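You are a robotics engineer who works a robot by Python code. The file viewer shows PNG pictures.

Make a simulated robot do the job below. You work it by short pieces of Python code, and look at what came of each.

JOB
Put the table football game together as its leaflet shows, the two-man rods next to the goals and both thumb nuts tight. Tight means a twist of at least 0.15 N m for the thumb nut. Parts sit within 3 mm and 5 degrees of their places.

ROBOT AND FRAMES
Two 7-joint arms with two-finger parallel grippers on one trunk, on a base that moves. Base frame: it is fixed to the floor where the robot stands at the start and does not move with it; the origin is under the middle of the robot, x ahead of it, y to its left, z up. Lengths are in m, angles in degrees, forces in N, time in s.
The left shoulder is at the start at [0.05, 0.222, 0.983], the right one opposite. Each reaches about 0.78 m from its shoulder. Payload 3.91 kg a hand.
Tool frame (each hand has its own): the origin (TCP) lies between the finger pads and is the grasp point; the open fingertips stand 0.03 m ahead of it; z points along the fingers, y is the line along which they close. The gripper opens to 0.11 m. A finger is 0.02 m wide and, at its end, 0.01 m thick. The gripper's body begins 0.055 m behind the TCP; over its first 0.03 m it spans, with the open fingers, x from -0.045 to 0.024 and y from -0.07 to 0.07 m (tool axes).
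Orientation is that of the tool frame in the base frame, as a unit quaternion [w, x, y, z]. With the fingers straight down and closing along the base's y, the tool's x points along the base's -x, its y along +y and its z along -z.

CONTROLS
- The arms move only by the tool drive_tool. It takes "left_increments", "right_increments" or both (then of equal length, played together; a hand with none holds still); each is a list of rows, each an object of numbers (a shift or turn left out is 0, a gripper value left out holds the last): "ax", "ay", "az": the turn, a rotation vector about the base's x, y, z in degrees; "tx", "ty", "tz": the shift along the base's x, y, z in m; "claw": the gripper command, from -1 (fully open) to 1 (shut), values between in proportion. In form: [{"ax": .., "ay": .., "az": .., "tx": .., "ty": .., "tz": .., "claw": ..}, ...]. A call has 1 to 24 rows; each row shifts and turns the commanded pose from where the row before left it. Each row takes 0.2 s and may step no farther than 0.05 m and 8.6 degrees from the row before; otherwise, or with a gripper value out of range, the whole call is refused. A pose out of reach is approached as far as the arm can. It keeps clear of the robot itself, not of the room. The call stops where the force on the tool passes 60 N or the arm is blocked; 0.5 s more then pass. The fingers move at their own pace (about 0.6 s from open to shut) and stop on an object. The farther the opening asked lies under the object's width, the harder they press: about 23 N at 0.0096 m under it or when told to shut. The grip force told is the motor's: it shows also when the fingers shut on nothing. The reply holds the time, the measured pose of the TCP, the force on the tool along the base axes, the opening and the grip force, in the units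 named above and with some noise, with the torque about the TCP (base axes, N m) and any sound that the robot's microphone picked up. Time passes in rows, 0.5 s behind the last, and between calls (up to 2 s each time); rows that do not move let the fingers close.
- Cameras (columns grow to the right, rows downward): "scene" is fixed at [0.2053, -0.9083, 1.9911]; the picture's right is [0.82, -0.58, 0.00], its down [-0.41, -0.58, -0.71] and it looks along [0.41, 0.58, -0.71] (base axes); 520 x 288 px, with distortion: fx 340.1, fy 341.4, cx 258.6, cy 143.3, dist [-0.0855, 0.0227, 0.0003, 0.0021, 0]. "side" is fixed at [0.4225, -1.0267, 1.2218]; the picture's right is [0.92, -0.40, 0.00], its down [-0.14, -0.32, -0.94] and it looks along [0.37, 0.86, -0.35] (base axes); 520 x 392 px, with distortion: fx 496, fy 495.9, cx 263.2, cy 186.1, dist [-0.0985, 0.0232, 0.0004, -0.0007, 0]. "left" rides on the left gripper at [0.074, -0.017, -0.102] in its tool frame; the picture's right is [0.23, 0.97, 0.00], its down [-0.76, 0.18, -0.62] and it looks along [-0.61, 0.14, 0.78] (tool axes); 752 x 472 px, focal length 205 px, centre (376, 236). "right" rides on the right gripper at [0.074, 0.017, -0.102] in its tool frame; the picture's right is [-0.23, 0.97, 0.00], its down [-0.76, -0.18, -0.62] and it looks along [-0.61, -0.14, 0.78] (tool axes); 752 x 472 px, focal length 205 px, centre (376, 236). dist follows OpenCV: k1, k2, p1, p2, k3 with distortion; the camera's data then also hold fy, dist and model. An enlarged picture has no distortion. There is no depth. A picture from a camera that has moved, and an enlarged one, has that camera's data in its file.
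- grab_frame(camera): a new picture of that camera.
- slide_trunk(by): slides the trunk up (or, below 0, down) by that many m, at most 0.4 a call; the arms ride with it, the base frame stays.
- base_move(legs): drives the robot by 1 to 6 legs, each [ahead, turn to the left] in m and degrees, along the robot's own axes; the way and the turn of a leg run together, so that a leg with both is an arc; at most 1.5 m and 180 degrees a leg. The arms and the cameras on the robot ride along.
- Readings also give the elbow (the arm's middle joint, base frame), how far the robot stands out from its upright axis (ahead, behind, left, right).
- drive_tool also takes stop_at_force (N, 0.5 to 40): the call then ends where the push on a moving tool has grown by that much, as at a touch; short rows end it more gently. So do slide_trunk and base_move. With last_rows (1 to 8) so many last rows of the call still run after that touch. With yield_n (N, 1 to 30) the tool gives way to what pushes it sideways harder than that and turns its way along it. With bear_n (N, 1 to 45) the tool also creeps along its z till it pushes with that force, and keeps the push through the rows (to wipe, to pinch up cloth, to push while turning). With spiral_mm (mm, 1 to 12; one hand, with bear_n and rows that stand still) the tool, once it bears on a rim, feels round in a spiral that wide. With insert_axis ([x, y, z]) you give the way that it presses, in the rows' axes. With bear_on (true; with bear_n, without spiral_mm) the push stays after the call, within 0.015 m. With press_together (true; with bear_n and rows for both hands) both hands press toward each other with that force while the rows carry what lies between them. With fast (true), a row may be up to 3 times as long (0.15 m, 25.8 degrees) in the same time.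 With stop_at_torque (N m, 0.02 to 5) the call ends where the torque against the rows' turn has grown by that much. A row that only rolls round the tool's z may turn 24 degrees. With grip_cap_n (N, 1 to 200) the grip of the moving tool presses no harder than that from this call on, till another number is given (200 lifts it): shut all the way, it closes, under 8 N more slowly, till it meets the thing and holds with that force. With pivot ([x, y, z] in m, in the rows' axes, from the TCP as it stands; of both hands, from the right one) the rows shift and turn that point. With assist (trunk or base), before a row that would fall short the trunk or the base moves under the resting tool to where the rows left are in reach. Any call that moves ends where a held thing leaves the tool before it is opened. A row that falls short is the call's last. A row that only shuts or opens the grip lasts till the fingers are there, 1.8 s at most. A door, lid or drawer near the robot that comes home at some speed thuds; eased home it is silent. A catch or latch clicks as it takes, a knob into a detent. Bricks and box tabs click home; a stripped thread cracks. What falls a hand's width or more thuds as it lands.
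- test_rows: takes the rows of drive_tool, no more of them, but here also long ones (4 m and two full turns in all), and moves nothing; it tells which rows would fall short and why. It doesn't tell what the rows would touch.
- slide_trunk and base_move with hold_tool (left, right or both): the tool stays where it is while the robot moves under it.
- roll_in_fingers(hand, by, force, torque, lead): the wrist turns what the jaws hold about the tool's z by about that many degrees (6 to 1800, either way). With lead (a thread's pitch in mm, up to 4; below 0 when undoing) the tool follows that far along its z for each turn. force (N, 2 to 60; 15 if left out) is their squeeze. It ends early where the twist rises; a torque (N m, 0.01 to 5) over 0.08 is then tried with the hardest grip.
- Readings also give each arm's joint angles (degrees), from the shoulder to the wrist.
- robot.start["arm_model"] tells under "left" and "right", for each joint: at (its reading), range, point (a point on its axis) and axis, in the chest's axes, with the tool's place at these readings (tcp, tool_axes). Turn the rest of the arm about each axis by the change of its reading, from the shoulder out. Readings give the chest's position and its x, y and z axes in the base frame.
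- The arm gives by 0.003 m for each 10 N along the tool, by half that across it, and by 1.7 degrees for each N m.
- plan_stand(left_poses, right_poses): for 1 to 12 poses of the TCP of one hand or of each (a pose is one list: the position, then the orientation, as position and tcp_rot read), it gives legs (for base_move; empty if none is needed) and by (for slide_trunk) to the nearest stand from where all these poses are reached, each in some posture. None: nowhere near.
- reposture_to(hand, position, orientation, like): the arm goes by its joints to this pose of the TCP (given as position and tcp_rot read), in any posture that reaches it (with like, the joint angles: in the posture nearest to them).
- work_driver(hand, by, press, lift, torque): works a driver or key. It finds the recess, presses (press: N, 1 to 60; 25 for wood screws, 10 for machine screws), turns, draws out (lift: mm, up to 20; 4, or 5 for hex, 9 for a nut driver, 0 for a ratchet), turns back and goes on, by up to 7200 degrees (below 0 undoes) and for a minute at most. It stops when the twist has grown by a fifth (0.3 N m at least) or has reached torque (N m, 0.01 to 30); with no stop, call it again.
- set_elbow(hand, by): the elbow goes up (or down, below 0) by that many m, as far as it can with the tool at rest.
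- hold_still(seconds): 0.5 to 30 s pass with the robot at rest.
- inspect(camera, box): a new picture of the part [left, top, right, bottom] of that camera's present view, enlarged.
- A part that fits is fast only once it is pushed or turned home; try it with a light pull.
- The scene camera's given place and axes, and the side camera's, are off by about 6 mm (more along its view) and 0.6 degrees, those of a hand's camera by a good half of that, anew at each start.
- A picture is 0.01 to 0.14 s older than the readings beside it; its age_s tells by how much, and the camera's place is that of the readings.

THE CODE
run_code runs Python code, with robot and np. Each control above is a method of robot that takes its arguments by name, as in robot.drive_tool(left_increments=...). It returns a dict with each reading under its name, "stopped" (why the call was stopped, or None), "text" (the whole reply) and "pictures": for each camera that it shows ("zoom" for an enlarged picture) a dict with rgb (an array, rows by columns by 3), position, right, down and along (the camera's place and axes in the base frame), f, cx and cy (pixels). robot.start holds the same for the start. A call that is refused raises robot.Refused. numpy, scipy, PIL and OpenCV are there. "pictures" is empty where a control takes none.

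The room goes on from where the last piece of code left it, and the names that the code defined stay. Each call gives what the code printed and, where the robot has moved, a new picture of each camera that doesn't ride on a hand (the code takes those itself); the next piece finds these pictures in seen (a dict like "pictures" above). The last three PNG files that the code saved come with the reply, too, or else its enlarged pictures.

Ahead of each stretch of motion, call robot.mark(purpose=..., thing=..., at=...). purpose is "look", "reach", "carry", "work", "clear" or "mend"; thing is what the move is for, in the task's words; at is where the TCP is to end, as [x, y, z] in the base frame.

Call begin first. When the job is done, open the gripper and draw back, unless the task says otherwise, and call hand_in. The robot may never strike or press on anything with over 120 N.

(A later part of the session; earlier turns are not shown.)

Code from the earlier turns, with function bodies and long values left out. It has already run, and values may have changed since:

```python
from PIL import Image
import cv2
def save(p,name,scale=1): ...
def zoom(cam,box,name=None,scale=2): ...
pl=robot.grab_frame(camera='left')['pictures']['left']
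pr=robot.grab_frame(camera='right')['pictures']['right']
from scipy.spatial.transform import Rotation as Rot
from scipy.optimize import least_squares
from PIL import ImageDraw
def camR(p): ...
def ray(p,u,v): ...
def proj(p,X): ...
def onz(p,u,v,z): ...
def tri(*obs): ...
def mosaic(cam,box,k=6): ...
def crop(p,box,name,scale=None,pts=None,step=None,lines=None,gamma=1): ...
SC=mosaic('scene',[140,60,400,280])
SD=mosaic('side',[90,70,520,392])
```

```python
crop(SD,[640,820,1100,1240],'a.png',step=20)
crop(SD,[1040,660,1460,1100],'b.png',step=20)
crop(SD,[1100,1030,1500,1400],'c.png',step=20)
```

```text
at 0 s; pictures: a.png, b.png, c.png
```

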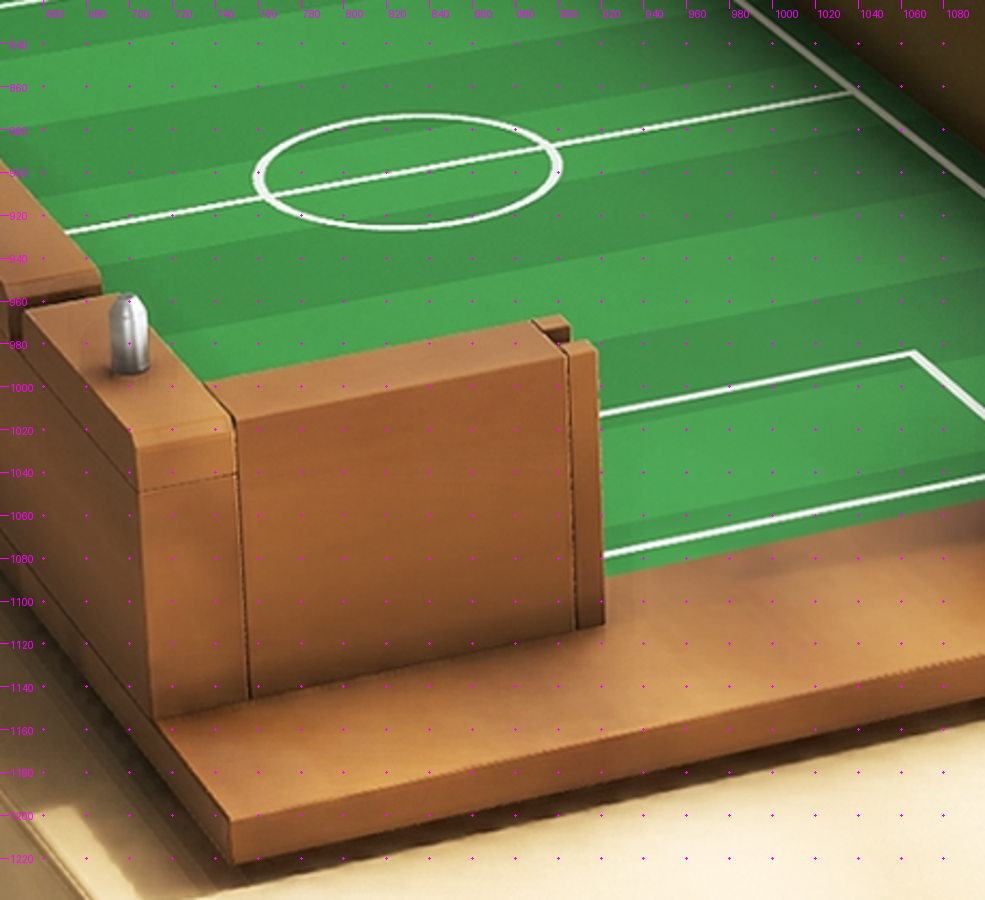

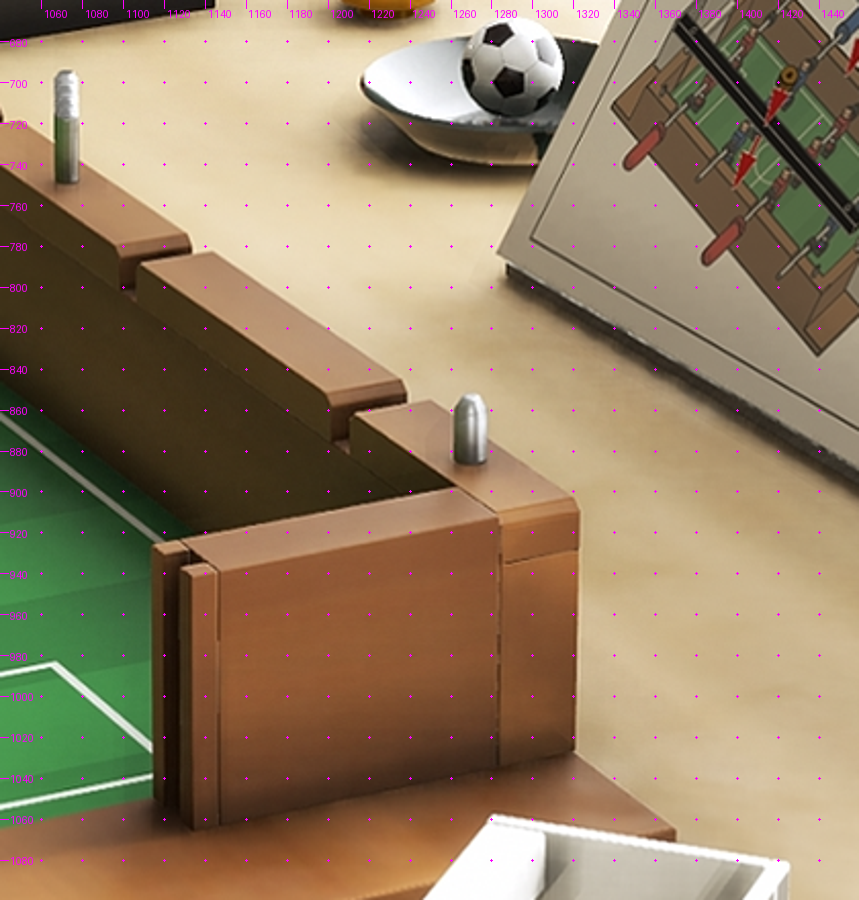

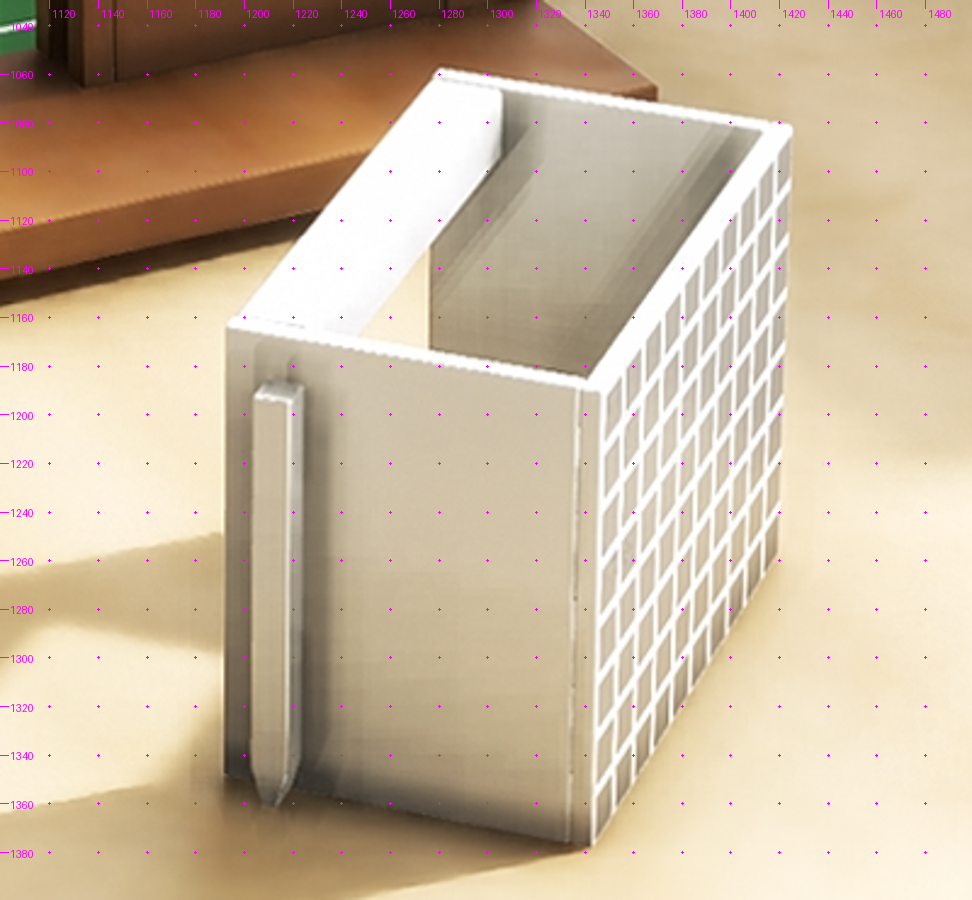

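```python
def mk(p,box,scale=None):
    x0,y0,x1,y1=box
    if scale is None: scale=min(1100/(x1-x0),900/(y1-y0))
    return lambda X,Y:(p,x0+X/scale-0.5,y0+Y/scale-0.5)
c1=mk(SC,[360,470,720,770]);c2=mk(SC,[640,720,1060,1080])
d1=mk(SD,[340,520,1000,900]);d2=mk(SD,[640,820,1100,1240]);d3=mk(SD,[1040,660,1460,1100]);d4=mk(SD,[1100,1030,1500,1400])
OBS={
'pinLN':[c1(249,437),d1(181,266)],'pinLF':[c1(908,101),d1(961,158)],'studN':[c1(596,783),d1(360,423)],
'penLNo':[c1(555,601),d1(473,509)],'penLFo':[c1(851,443),d1(833,450)],'penLNl':[c1(454,495),d1(416,448)],'penLFl':[c1(746,343),d1(766,393)],'corLF':[c1(867,278),d1(911,371)],
'cirN':[c1(872,823),d2(262,198)],'cirF':[c1(1043,725),d2(549,146)],
'pinRN':[c2(127,402),d2(127,294)],'pinRF':[c2(705,48),d3(470,396)],'penRFo':[c2(449,171),d2(914,352)],
'baseRN':[c2(244,682),d2(230,820)],'baseRF':[c2(847,288),d3(676,830)],
'g1FF':[c2(827,471),d4(439,68)],'g1BF':[c2(996,492),d4(793,127)],'g1BN':[c2(969,721),d4(600,392)],'g1FN':[c2(797,699),d4(226,326)],'g1BNb':[c2(953,847),d4(592,847)]}
for k,o in OBS.items(): print(k,*tri(*o))
crop(SC,[300,160,600,560],'a.png',step=20)
crop(SC,[560,160,860,500],'b.png',step=20)
crop(SD,[540,370,1260,700],'c.png',step=50)
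```

```text
pinLN [0.6284 0.2307 0.8285] [4.3, 4.3]
pinLF [0.8467 0.2434 0.8286] [5.4, 5.4]
studN [0.6376 0.0578 0.8398] [3.8, 3.8]
penLNo [0.69   0.184  0.7674] [4.8, 4.8]
penLFo [0.7897 0.1891 0.7678] [5.3, 5.3]
penLNl [0.6872 0.2363 0.7676] [4.8, 4.8]
penLFl [0.7867 0.2416 0.7678] [5.6, 5.6]
corLF [0.8301 0.2453 0.7671] [5.9, 5.9]
cirN [0.7179 0.0636 0.767 ] [4.0, 4.0]
cirF [0.7753 0.067  0.7671] [4.8, 4.8]
pinRN [ 0.6472 -0.1124  0.8277] [3.6, 3.6]
pinRF [ 0.8656 -0.1001  0.8273] [4.8, 4.8]
penRFo [ 0.8032 -0.0523  0.7665] [4.9, 4.9]
baseRN [ 0.6433 -0.1748  0.7656] [3.2, 3.2]
baseRF [ 0.8772 -0.1612  0.7651] [5.2, 5.2]
g1FF [ 0.8024 -0.2418  0.8164] [4.4, 4.4]
g1BF [ 0.8373 -0.2753  0.8159] [4.4, 4.4]
g1BN [ 0.7817 -0.3307  0.8153] [3.8, 3.8]
g1FN [ 0.7472 -0.2979  0.8159] [3.6, 3.6]
g1BNb [ 0.7824 -0.3297  0.7515] [4.0, 4.0]
at 0 s; pictures: a.png, b.png, c.png
```

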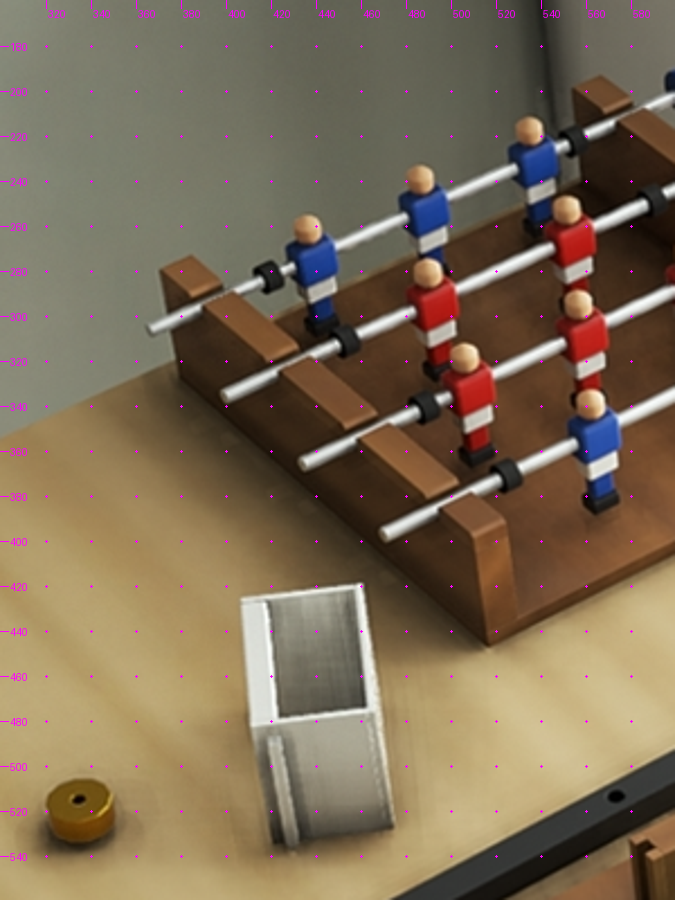

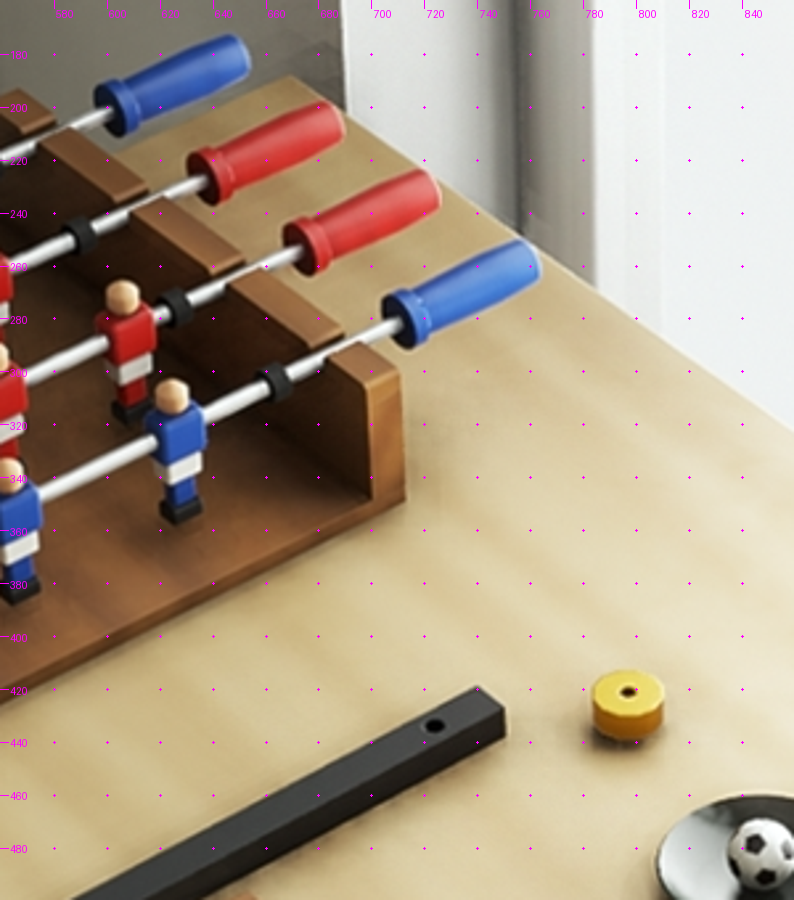

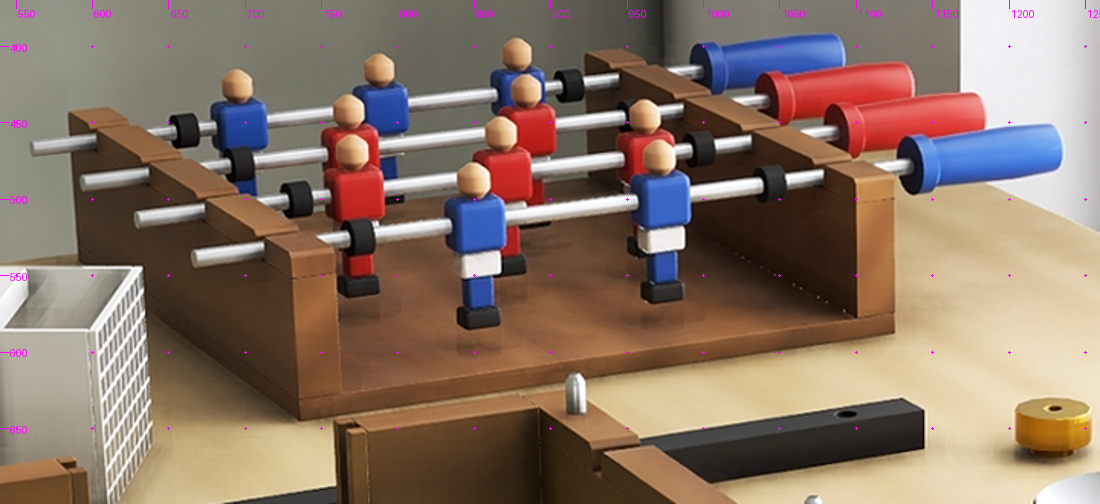

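```python
e1=mk(SC,[300,160,600,560]);e2=mk(SC,[560,160,860,500]);f1=mk(SD,[540,370,1260,700])
OBS.update({'hD1':[e1(307,229),f1(237,85)],'hD2':[e1(420,180),f1(379,69)],'hD3':[e1(529,131),f1(516,54)],
'hC1':[e1(428,273),f1(348,111)],'hC2':[e1(566,210),f1(525,90)],
'hB1':[e1(464,358),f1(352,152)],'hB2':[e1(578,303),f1(501,133)],'hB3':[e2(122,297),f1(644,116)],
'hA1':[e1(590,404),f1(473,180)],'hA2':[e2(171,396),f1(659,157)],
'tD':[e1(151,329),f1(34,149)],'tC':[e1(226,397),f1(84,182)],'tB':[e1(303,463),f1(138,218)],'tA':[e1(385,535),f1(196,258)],
'r2F':[e2(435,725),f1(846,414)],'nut2':[e2(628,692),f1(1053,408)],'nut1':[e1(79,799),d1(67,239)],
'g2FF':[e1(241,598),d1(332,41)],'g2BF':[e1(364,583),d1(489,41)],'g2BN':[e1(381,714),d1(440,111)],'g2FN':[e1(251,726),d1(277,111)]})
crop(SC,[1060,800,1460,1280],'a.png',step=20)
crop(SD,[1420,1100,2300,1720],'b.png',step=50)
SC2=mosaic('scene',[100,85,185,210]); SD2=mosaic('side',[0,0,87,130])
im1=crop(SC2,[100,100,700,900],None); im2=crop(SD2,[60,80,600,900],None)
im=Image.new('RGB',(im1.width+im2.width,900));im.paste(im1,(0,0));im.paste(im2,(im1.width,0));im.save('c.png')
```

```text
at 0 s; pictures: a.png, b.png, c.png
```

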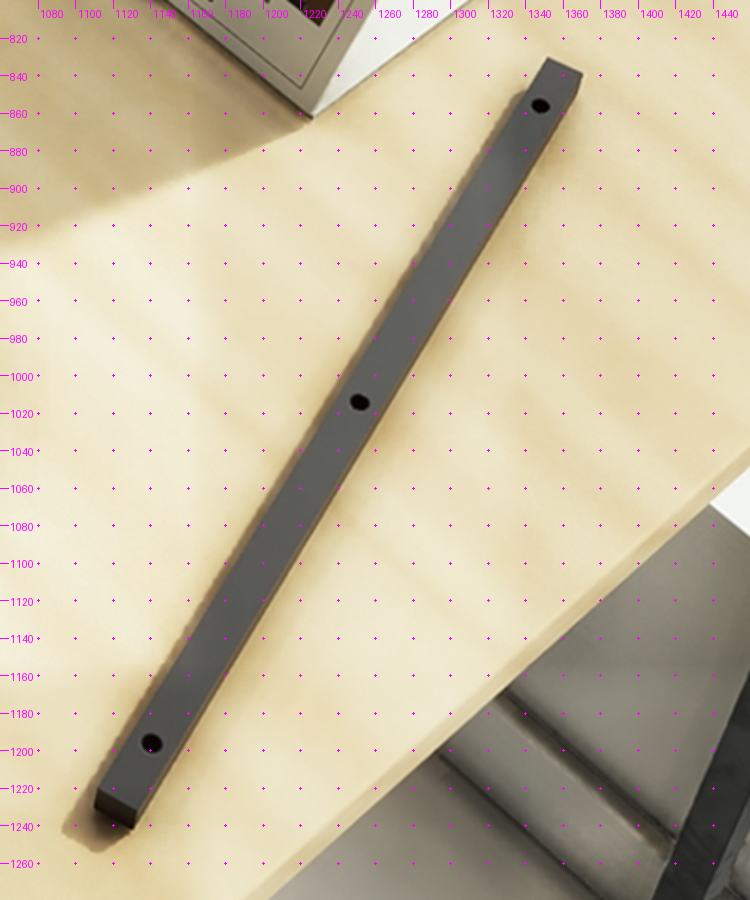

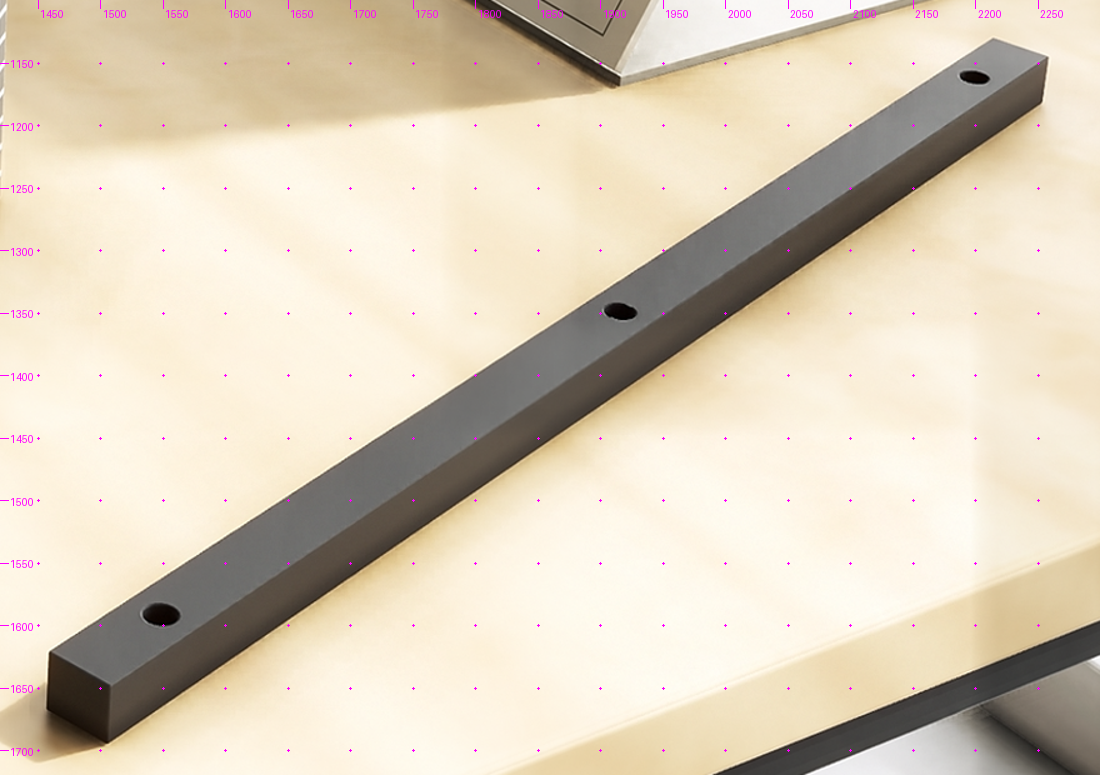

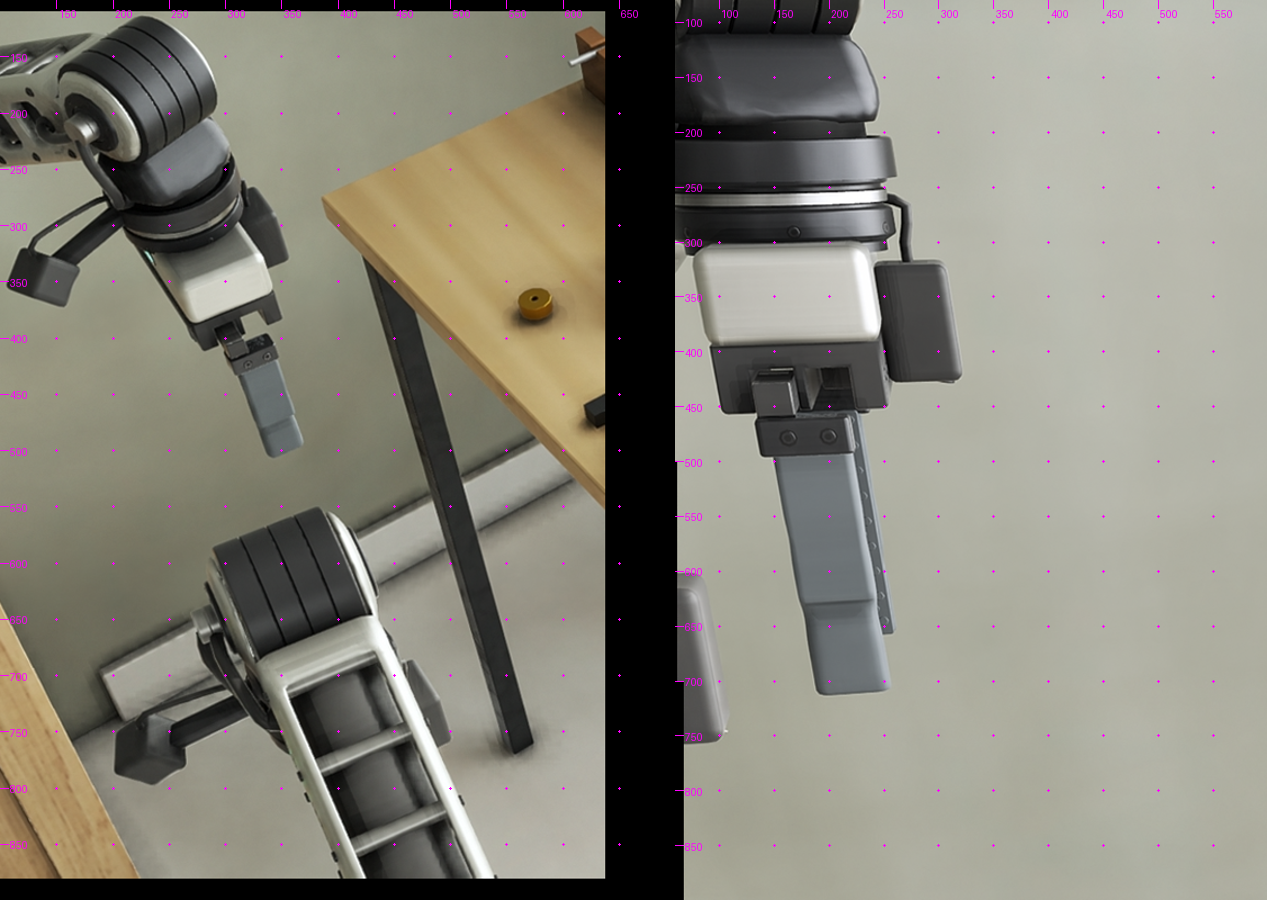

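```python
c3=mk(SC,[1060,800,1460,1280]);d5=mk(SD,[1420,1100,2300,1720])
OBS.update({'r1F':[c3(540,106),d5(974,77)],'r1M':[c3(360,402),d5(620,311)],'r1N':[c3(152,743),d5(161,614)],
'r1cN':[c3(136,809),d5(111,685)],'r1cNb':[c3(133,829),d5(108,743)],'r1cN2':[c3(98,791),d5(50,651)],'r1cF':[c3(583,74),d5(1048,56)],'r1cF2':[c3(548,57),d5(993,38)],
'leafR':[c3(313,118),d5(620,80)]})
for p in (SC,SC2): p['cam']='scene'
for p in (SD,SD2): p['cam']='side'
pl['cam']='left';pr['cam']='right'
s2=mk(SC2,[100,100,700,900]);s3=mk(SD2,[60,80,600,900])
OBS['fingerL0']=[s2(287,453),s3(853-675,693)]
KNOWN={'fingerL0':(np.array([0.3657,0.1714-0.055-0.009,1.0644-0.03]),0.0015)}
LEVEL=[['pinLN','pinLF','pinRN','pinRF'],['penLNo','penLFo','penLNl','penLFl','corLF','cirN','cirF','penRFo'],['baseRN','baseRF'],
['g1FF','g1BF','g1BN','g1FN','g2FF','g2BF','g2BN','g2FN'],['r1F','r1M','r1N','r2F','r1cN','r1cN2','r1cF','r1cF2'],['nut1','nut2'],['hD1','hD2','hD3','hC1','hC2','hB1','hB2','hB3','hA1','hA2'],['tA','tB','tC','tD'],['r1cNb','g1BNb']]
CAL={c:np.zeros(6) for c in ('scene','side','left','right')}
def cor(p,cal=None):
    c=(cal or CAL)[p['cam']]
    if 'raw' in p: p=p['raw']
    R=camR(p); q=dict(p); q['raw']=p
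    q['position']=np.array(p['position'])+R.T@c[:3]
    R2=Rot.from_rotvec(c[3:]).as_matrix()@R
    q['right'],q['down'],q['along']=R2
    return q
def T(*obs): return tri(*[(cor(p),u,v) for p,u,v in obs])
def Z(o,z): return onz(cor(o[0]),o[1],o[2],z)
PT={}
EXTRA=[]
def bundle(verbose=True):
    names=[k for k in OBS]; cams=list(CAL)
    X0=np.array([KNOWN[k][0] if k in KNOWN else (T(*OBS[k])[0] if len(OBS[k])>1 else PT[k]) for k in names])
    pics={}
    for i,k in enumerate(names):
        for o in OBS[k]: pics.setdefault(id(o[0]),(o[0],[]))[1].append((i,o[1],o[2]))
    pics=[(p,np.array(l)) for p,l in pics.values()]
    hp=[j for j,(p,l) in enumerate(pics) if p['cam'] in('left','right')]
    def res(x,det=False):
        cal={c:x[6*i:6*i+6] for i,c in enumerate(cams)}; X=x[24:24+3*len(names)].reshape(-1,3); D=dict(zip(names,X)); r=[];dd=[]
        J=x[24+3*len(names):].reshape(-1,6)
        for j,(p,l) in enumerate(pics):
            cl=cal
            if j in hp: cl={p['cam']:cal[p['cam']]+J[hp.index(j)]}
            e=proj(cor(p,cl),X[l[:,0].astype(int)])-l[:,1:]
            r.append(e.ravel()/p.get('sig',0.7))
            if det: dd+=[(names[int(a)],p['cam'],b.round(1)) for a,b in zip(l[:,0],e)]
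        if det: return dd
        for c in cams:
            k=1 if c in('scene','side') else .55
            r.append(cal[c]/(k*np.array([.004,.004,.006,.007,.007,.007])))
        r.append((J/np.array([.0005]*3+[.0015]*3)).ravel())
        for k,(P,s) in KNOWN.items(): r.append((D[k]-P)/s)
        for g in LEVEL:
            z=np.array([D[k][2] for k in g]); r.append((z-z.mean())/0.0004)
        for f in EXTRA: r.append(np.atleast_1d(f(D)))
        return np.concatenate(r)
    s=least_squares(res,np.concatenate([CAL[c] for c in cams]+[X0.ravel(),np.zeros(6*len(hp))]),x_scale=1e-3,loss='soft_l1',f_scale=2)
    for i,c in enumerate(cams): CAL[c]=s.x[6*i:6*i+6]
    PT.update(dict(zip(names,s.x[24:24+3*len(names)].reshape(-1,3))))
    print('cost',s.cost,'n',len(s.fun))
    for c in cams: print(c,CAL[c][:3]*1000,np.degrees(CAL[c][3:]))
    print('big:',[d for d in res(s.x,True) if np.abs(d[2]).max()>2])
    if verbose:
        for k in names: print(k,PT[k])
bundle()
```

```text
cost 14.376816017651501 n 279
scene [ 0.1275  1.1202 -0.2421] [ 0.2215 -0.4468 -0.1375]
side [1.4898 1.0161 2.5922] [ 0.14    0.1139 -0.0274]
left [0. 0. 0.] [ 0.  0. -0.]
right [-0. -0.  0.] [-0.  0.  0.]
big: []
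pinLN [0.6285 0.2104 0.8318]
pinLF [0.844  0.2222 0.8318]
studN [0.6372 0.0398 0.8432]
penLNo [0.689  0.163  0.7722]
penLFo [0.7874 0.1681 0.7723]
penLNl [0.6864 0.2146 0.7722]
penLFl [0.7846 0.2197 0.7723]
corLF [0.8273 0.2224 0.7721]
cirN [0.7158 0.0439 0.7722]
cirF [0.7727 0.0471 0.7723]
pinRN [ 0.6464 -0.1286  0.8319]
pinRF [ 0.8616 -0.1174  0.8317]
penRFo [ 0.7999 -0.071   0.7722]
baseRN [ 0.6418 -0.1916  0.7719]
baseRF [ 0.8722 -0.1793  0.7717]
g1FF [ 0.7987 -0.2576  0.8218]
g1BF [ 0.8326 -0.2912  0.8217]
g1BN [ 0.7774 -0.3461  0.8217]
g1FN [ 0.7437 -0.3132  0.8218]
g1BNb [ 0.7777 -0.3461  0.7599]
hD1 [0.8551 0.6498 0.8293]
hD2 [0.9127 0.654  0.8293]
hD3 [0.9701 0.6591 0.8292]
hC1 [0.8818 0.5912 0.8293]
hC2 [0.9532 0.5974 0.8293]
hB1 [0.8651 0.5296 0.8292]
hB2 [0.9233 0.5355 0.8292]
hB3 [0.9804 0.5396 0.8292]
hA1 [0.8921 0.472  0.8292]
hA2 [0.9637 0.4779 0.8292]
tD [0.7744 0.6428 0.8142]
tC [0.7789 0.5822 0.8144]
tB [0.7843 0.5237 0.8144]
tA [0.7893 0.4626 0.8143]
r2F [0.974  0.327  0.7741]
nut2 [1.0391 0.3026 0.7748]
nut1 [0.6321 0.4329 0.7746]
g2FF [0.7197 0.4517 0.8217]
g2BF [0.7637 0.4319 0.8218]
g2BN [0.7309 0.3583 0.8221]
g2FN [0.6878 0.3808 0.8217]
r1F [ 1.0846 -0.3584  0.7742]
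r1M [ 0.9265 -0.419   0.7742]
r1N [ 0.7681 -0.4796  0.7742]
r1cN [ 0.7473 -0.4957  0.7739]
r1cNb [ 0.7474 -0.4955  0.76  ]
r1cN2 [ 0.7411 -0.4822  0.7745]
r1cF [ 1.1109 -0.3568  0.7743]
r1cF2 [ 1.1054 -0.3423  0.7742]
leafR [ 1.0138 -0.304   0.7624]
fingerL0 [0.3655 0.1075 1.0347]
at 0 s; pictures: none, as the robot has not moved
```

```python
zoom('scene',[0,80,220,288],'a.png',2)
m1=mk(SC,[0,0,1800,1560]);m2=mk(SD,[0,0,2820,2172])
for nm,xy in dict(NL=(86,246),NR=(615,801),FR=(945,507),FL=(392,109)).items(): print(nm,Z(m1(*xy),0.76))
print('legL',Z(m1(186,527),0),'legFR',Z(m1(808,771),0))
print('leaf topL',T(m1(582,149),m2(617,70)),'topR',T(m1(819,302),m2(912,135)),'botL',T(m1(499,329),m2(501,307)),'ball',T(m1(490,277),m2(503,270)))
def Q(yaw,tilt=0):
    # fingers down; yaw 0: closing along base y, tool x to -x; tilt>0: fingers lean along -tool x
    return Rot.from_euler('z',yaw,degrees=True)*Rot.from_euler('y',180-tilt,degrees=True)
def wq(R):
    x,y,z,w=R.as_quat(); return [float(w),float(x),float(y),float(z)]
def Rq(q): return Rot.from_quat([q[1],q[2],q[3],q[0]])
L=[[0.913,0.654,0.83]+wq(Q(4)),[0.913,0.654,0.92]+wq(Q(4)),[0.745,0.0,0.83]+wq(Q(3)),[0.725,0.405,0.82]+wq(Q(-25)),[1.039,0.303,0.79]+wq(Q(0)),[0.637,0.04,0.86]+wq(Q(0))]
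Rr=[[0.9265,-0.419,0.79]+wq(Q(21)),[0.788,-0.302,0.82]+wq(Q(45)),[0.853,0.052,0.85]+wq(Q(93))]
print(robot.plan_stand(left_poses=L,right_poses=Rr)['text'])
print(robot.plan_stand(left_poses=L)['text'])
print(robot.plan_stand(right_poses=Rr)['text'])
```

```text
NL [0.5498 0.6629 0.76  ]
NR [ 0.6493 -0.546   0.76  ]
FR [ 1.2585 -0.4947  0.76  ]
FL [1.1702 0.711  0.76  ]
legL [0.576  0.6472 0.    ] legFR [ 1.2373 -0.4786  0.    ]
leaf topL (array([1.1256, 0.1224, 1.0256]), [0.2, 0.2]) topR (array([ 1.1613, -0.2919,  1.0246]), [1.3, 1.3]) botL (array([0.9791, 0.1131, 0.7642]), [0.3, 0.3]) ball (array([1.0283, 0.2066, 0.7756]), [1.3, 1.3])
legs: [[0.0, 9.5], [0.4562, 0.0], [0.0, -9.5]]
by: 0.1
legs: [[0.0, 18.4], [0.4743, 0.0], [0.0, -18.4]]
by: 0.1
legs: [[0.45, 0.0]]
by: 0.0
at 0 s; pictures: scene, side, a.png
```

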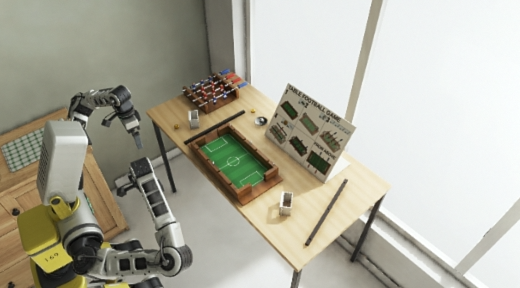

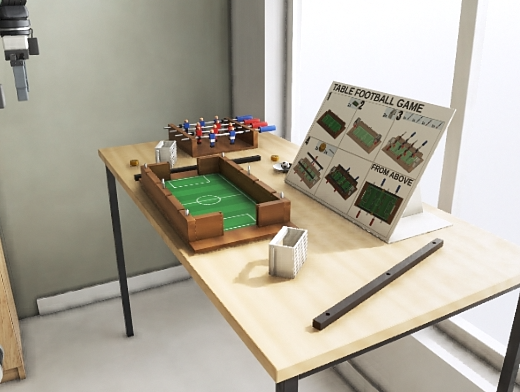

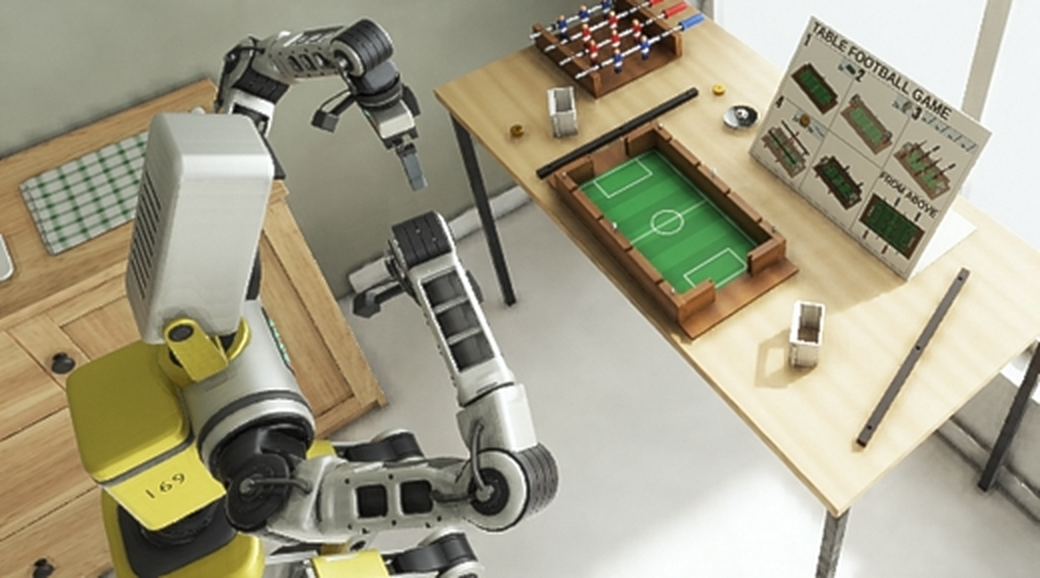

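```python
SC3=mosaic('scene',[20,110,190,288]); SC3['cam']='scene'
ax=[[ [0,0,z] for z in (0.3,1.4)],[[0.1,0,z] for z in (0.3,1.4)],[[0.2,0,z] for z in (0.3,1.4)]]+[[[0,0,z],[0.2,0,z]] for z in (0.7,0.8,0.9,1.0,1.1)]
crop(cor(SC3),[100,100,1160,1200],'a.png',lines=ax)
for xy in [(560,50),(435,10)]: print('wheel L cam',onz(pl,xy[0]/1.5,xy[1]/1.5,0.05))
for xy in [(570,90),(710,45)]: print('wheel R cam',onz(pr,xy[0]/1.5,xy[1]/1.5,0.05))
print('cab',onz(pl,700/1.5,108/1.5,0.0),onz(pl,815/1.5,135/1.5,0.0), 'wall',onz(pl,790/1.5,165/1.5,0),onz(pl,705/1.5,335/1.5,0))
z=robot.inspect(camera='left',box=[230,0,430,120])['pictures']['zoom'];save(z,'b.png')
z=robot.inspect(camera='right',box=[320,0,520,120])['pictures']['zoom'];save(z,'c.png')
```

```text
wheel L cam [0.1788 0.1182 0.05  ]
wheel L cam [ 0.1802 -0.1959  0.05  ]
wheel R cam [ 0.1985 -0.1135  0.05  ]
wheel R cam [0.1949 0.2392 0.05  ]
cab [0.1993 0.5472 0.    ] [0.1776 0.9258 0.    ] wall [0.2646 0.9043 0.    ] [0.9411 0.9768 0.    ]
at 0 s; pictures: a.png, b.png, c.png
```

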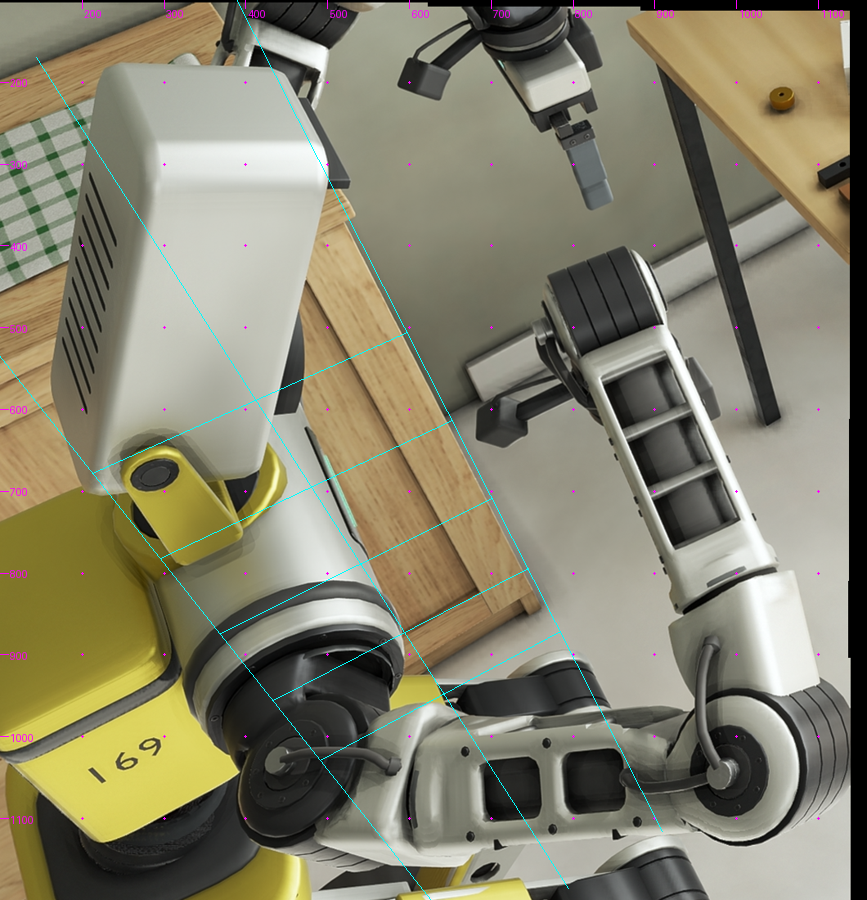

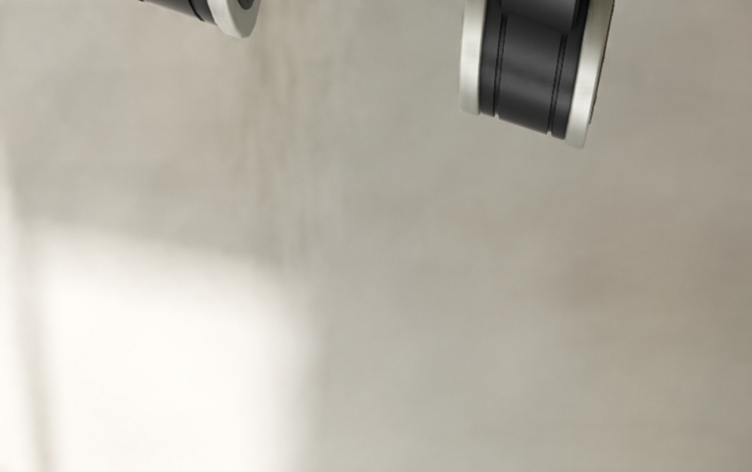

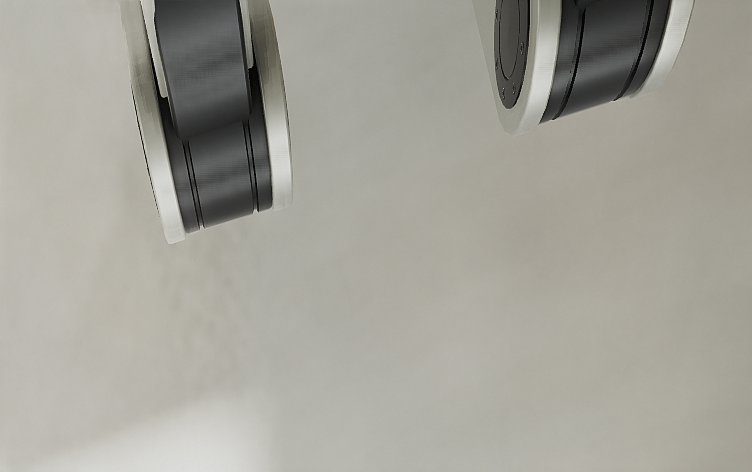

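```python
print('knee',tri((pl,560/1.5,52/1.5),(pr,712/1.5,45/1.5)))
AM=robot.start['arm_model']
def fk(h,q,pts=False):
    m=AM[h]; R=np.eye(3); t=np.zeros(3); P=[]
    for a0,a,p,ax in zip(m['at'],q,m['point'],m['axis']):
        p=np.array(p); P.append(R@p+t)
        Rj=Rot.from_rotvec(np.radians(a-a0)*np.array(ax)/np.linalg.norm(ax)).as_matrix()
        t=t+R@(p-Rj@p); R=R@Rj
    pos=R@np.array(m['tcp'])+t; Rt=R@np.array(m['tool_axes']).T
    return (pos,Rt,np.array(P)) if pts else (pos,Rt)
def ik(h,pos,R,stand,q0=None):
    bx,by,hd,cz=stand; Rb=Rot.from_euler('z',hd,degrees=True).as_matrix()
    p=Rb.T@(np.array(pos)-[bx,by,cz]); Rt=Rb.T@R.as_matrix()
    rg=np.array(AM[h]['range']); q0=np.clip(np.array(AM[h]['at'] if q0 is None else q0,float),rg[:,0]+.5,rg[:,1]-.5)
    def r(q):
        a,b=fk(h,q); return np.concatenate([(a-p)*1000,Rot.from_matrix(b@Rt.T).as_rotvec()*200,(q-q0)*0.003])
    s=least_squares(r,q0,bounds=(rg[:,0],rg[:,1])); return s.x,np.linalg.norm(s.fun[:6])
def wdist(h,pos,stand):
    bx,by,hd,cz=stand; Rb=Rot.from_euler('z',hd,degrees=True).as_matrix()
    sh=Rb@np.array([.05,.222 if h=='left' else -.222,0])+[bx,by,cz]
    return np.linalg.norm(np.array(pos)+[0,0,0.19]-sh)
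TG=[('left','rodD',[0.925,0.655,0.835],4),('left','rodDup',[0.925,0.655,0.92],4),('left','nut2',[1.039,0.303,0.795],0),('left','rodR',[0.75,-0.09,0.84],3),('left','farstud',[0.853,0.052,0.87],3),('left','nearstud',[0.637,0.04,0.87],3),('left','goalL',[0.725,0.405,0.83],-25),
('right','railR',[0.9265,-0.419,0.793],21),('right','goalR',[0.788,-0.302,0.83],45),('right','far',[0.853,0.052,0.85],93)]
for st in [(0.44,0.08,0,1.05),(0.44,0.08,5,1.05),(0.42,0.12,0,1.05),(0.42,0.14,0,1.03),(0.44,0.10,-5,1.05)]:
    print(st,[(n,round(wdist(h,p,st),3)) for h,n,p,y in TG])
for h,n,p,y in TG: print(n,*ik(h,p,Q(y),(0.45,0.09,0,1.05)))
```

```text
knee (array([0.2097, 0.1298, 0.3677]), [3.3, 3.3])
(0.44, 0.08, 0, 1.05) [('rodD', np.float64(0.561)), ('rodDup', np.float64(0.563)), ('nut2', np.float64(0.553)), ('rodR', np.float64(0.471)), ('farstud', np.float64(0.441)), ('nearstud', np.float64(0.301)), ('goalL', np.float64(0.258)), ('railR', np.float64(0.521)), ('goalR', np.float64(0.34)), ('far', np.float64(0.412))]
(0.44, 0.08, 5, 1.05) [('rodD', np.float64(0.574)), ('rodDup', np.float64(0.576)), ('nut2', np.float64(0.572)), ('rodR', np.float64(0.485)), ('farstud', np.float64(0.459)), ('nearstud', np.float64(0.314)), ('goalL', np.float64(0.275)), ('railR', np.float64(0.508)), ('goalR', np.float64(0.325)), ('far', np.float64(0.392))]
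(0.42, 0.12, 0, 1.05) [('rodD', np.float64(0.553)), ('rodDup', np.float64(0.556)), ('nut2', np.float64(0.574)), ('rodR', np.float64(0.515)), ('farstud', np.float64(0.481)), ('nearstud', np.float64(0.345)), ('goalL', np.float64(0.264)), ('railR', np.float64(0.56)), ('goalR', np.float64(0.377)), ('far', np.float64(0.413))]
(0.42, 0.14, 0, 1.03) [('rodD', np.float64(0.541)), ('rodDup', np.float64(0.547)), ('nut2', np.float64(0.574)), ('rodR', np.float64(0.532)), ('farstud', np.float64(0.494)), ('nearstud', np.float64(0.364)), ('goalL', np.float64(0.259)), ('railR', np.float64(0.569)), ('goalR', np.float64(0.387)), ('far', np.float64(0.406))]
(0.44, 0.1, -5, 1.05) [('rodD', np.float64(0.537)), ('rodDup', np.float64(0.539)), ('nut2', np.float64(0.534)), ('rodR', np.float64(0.473)), ('farstud', np.float64(0.434)), ('nearstud', np.float64(0.305)), ('goalL', np.float64(0.235)), ('railR', np.float64(0.546)), ('goalR', np.float64(0.365)), ('far', np.float64(0.422))]
rodD [  95.8461   68.918  -104.3128   66.2031  -90.0178   80.0818 -172.    ] 36.29249910387086
rodDup [ 107.257    68.7282 -104.0229   65.9887  -90.0154   91.3974 -172.    ] 39.380076944387596
nut2 [  88.1618   24.3364 -101.6383   52.4595  -83.7152   79.1685 -152.2968] 0.000399130120888961
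rodR [  97.6109  -19.7775 -100.1437   80.1183  -80.5963   78.8108  -78.6594] 0.0002135527883621344
farstud [ 98.1425   7.8442 -97.4639  91.1128 -82.0094  83.5617 -94.7022] 0.00014886802786152366
nearstud [101.6579  -2.4684 -93.8314 125.2539 -82.877   79.7995 -50.2993] 0.0003813277566172621
goalL [  99.334    89.3107 -107.0005  138.459   -95.6808   84.8382 -155.606 ] 0.00040601424293398104
railR [ 114.6572   64.3555 -139.8905   84.7775  -89.9981   61.3467 -172.    ] 63.43033303646514
goalR [ 134.8606   78.8904 -147.      125.3174  -98.6498   79.1624 -172.    ] 50.395274705275206
far [ 107.0306   18.7956 -111.1409  112.5403  -89.9996   70.8672 -172.    ] 49.753384300775124
at 0 s; pictures: none, as the robot has not moved
```

```python
OBS.update({'wRN':[c2(372,370),d2(598,350)],'wRNi':[c2(338,337),d2(559,316)],'wRF':[c2(584,231),d3(193,578)],'wRFi':[c2(552,203),d3(152,545)],
'wLF':[c1(692,214),d1(721,221)],'wLFo':[c1(659,188),d1(697,209)],'wLN':[c1(446,342),d1(429,263)],'wLNo':[c1(416,309),d1(411,249)],'cRF':[c2(702,111),d3(457,488)],'cLF':[c1(865,130),d1(920,195)]})
LEVEL.append(['wRN','wRNi','wRF','wRFi','wLF','wLFo','wLN','wLNo','cRF','cLF'])
bundle(False)
def bodyframe():
    P=np.array([PT[k] for k in('pinLN','pinLF','pinRN','pinRF')]); c=P.mean(0)
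    v=(P[0]+P[1]-P[2]-P[3]); u=(P[1]+P[3]-P[0]-P[2])
    a=np.degrees((np.arctan2(-v[0],v[1])*2+np.arctan2(u[1],u[0]))/3)
    return c[:2],a
BC,BA=bodyframe(); print(BC,BA)
def W(u,v,z,c=None,a=None):
    c=BC if c is None else c; a=np.radians(BA if a is None else a)
    return np.array([c[0]+u*np.cos(a)-v*np.sin(a),c[1]+u*np.sin(a)+v*np.cos(a),z])
def B(X,c=None,a=None):
    c=BC if c is None else c; a=np.radians(BA if a is None else a); d=np.array(X[:2])-c[:2]
    return np.array([d[0]*np.cos(a)+d[1]*np.sin(a),-d[0]*np.sin(a)+d[1]*np.cos(a),X[2]])
for k in PT:
    if k[0] in 'pwcbs': print(k,B(PT[k]))
def rect(p,O,ex,ey,xr,yr,res,name=None,grid=0.01,gamma=1,marks=None):
    # picture of the plane O+x*ex+y*ey; x to the right, y up
    xs=np.arange(xr[0],xr[1],res)+res/2; ys=np.arange(yr[1],yr[0],-res)-res/2
    G=np.array(O)+xs[None,:,None]*np.array(ex)+ys[:,None,None]*np.array(ey)
    q=proj(p,G.reshape(-1,3)).reshape(len(ys),len(xs),2).astype(np.float32)
    rgb=cv2.remap(p['rgb'],q[...,0],q[...,1],cv2.INTER_CUBIC)
    if gamma!=1: rgb=(255*(rgb/255.)**gamma).astype(np.uint8)
    im=Image.fromarray(rgb); d=ImageDraw.Draw(im)
    if grid:
        gx=np.arange(np.ceil(xr[0]/grid),np.floor(xr[1]/grid)+1)*grid; gy=np.arange(np.ceil(yr[0]/grid),np.floor(yr[1]/grid)+1)*grid
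        for x in gx:
            X=(x-xr[0])/res; d.line([X,0,X,6],fill=(255,0,255)); d.text((X+2,6),'%g'%round(x*1000,1),fill=(255,0,255))
            for y in gy:
                Y=(yr[1]-y)/res; d.point([(X,Y),(X+1,Y),(X,Y+1),(X-1,Y),(X,Y-1)],fill=(255,0,255))
        for y in gy:
            Y=(yr[1]-y)/res; d.line([0,Y,6,Y],fill=(255,0,255)); d.text((8,Y-5),'%g'%round(y*1000,1),fill=(255,0,255))
    for L in (marks or []):
        d.line([((x-xr[0])/res,(yr[1]-y)/res) for x,y in L],fill=(0,255,255))
    if name: im.save(name)
    return im
def axes(a): a=np.radians(a); return np.array([np.cos(a),np.sin(a),0]),np.array([-np.sin(a),np.cos(a),0])
eu,ev=axes(BA); zw=PT['wRN'][2]
rect(cor(SC),W(0,0,zw),-ev,eu,(-0.22,0.22),(-0.135,0.135),0.00033,'a.png',grid=0.02)
rect(cor(SD),W(0,0,zw),-ev,eu,(-0.22,0.22),(-0.135,0.135),0.00033,'b.png',grid=0.02)
r=robot.grab_frame(camera='left');print(r.keys(),r['text'])
```

```text
cost 20.113950111777402 n 329
scene [ 0.472   1.4885 -0.2336] [ 0.2043 -0.4342 -0.144 ]
side [1.2631 0.9454 2.7133] [ 0.1376  0.1059 -0.0215]
left [ 0. -0.  0.] [-0.  0.  0.]
right [ 0. -0. -0.] [-0. -0. -0.]
big: []
[0.7451 0.0467] 3.0103577549401854
pinLN [-0.1078  0.1696  0.8319]
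pinLF [0.108  0.1702 0.8319]
studN [-0.1081 -0.0011  0.8433]
penLNo [-0.0499  0.1192  0.7723]
penLFo [0.0487 0.1191 0.7724]
penLNl [-0.0498  0.1709  0.7723]
penLFl [0.0486 0.1709 0.7724]
corLF [0.0913 0.1713 0.7722]
cirN [-0.0294 -0.0011  0.7723]
cirF [ 0.0276 -0.001   0.7723]
pinRN [-0.1078 -0.1699  0.832 ]
pinRF [ 0.1076 -0.17    0.8319]
penRFo [ 0.0485 -0.1203  0.7723]
baseRN [-0.1157 -0.2325  0.772 ]
baseRF [ 0.1149 -0.2323  0.7718]
wRN [-0.0405 -0.1965  0.8198]
wRNi [-0.0408 -0.1809  0.8197]
wRF [ 0.0406 -0.1951  0.8192]
wRFi [ 0.0399 -0.1805  0.8197]
wLF [0.0414 0.1808 0.8198]
wLFo [0.0397 0.1953 0.8197]
wLN [-0.0404  0.1798  0.8198]
wLNo [-0.0406  0.1957  0.8196]
cRF [ 0.099  -0.181   0.8197]
cLF [0.099  0.1794 0.8198]
dict_keys(['stopped', 'text', 'taken', 'pictures']) taken
at 0 s; pictures: a.png, b.png
```

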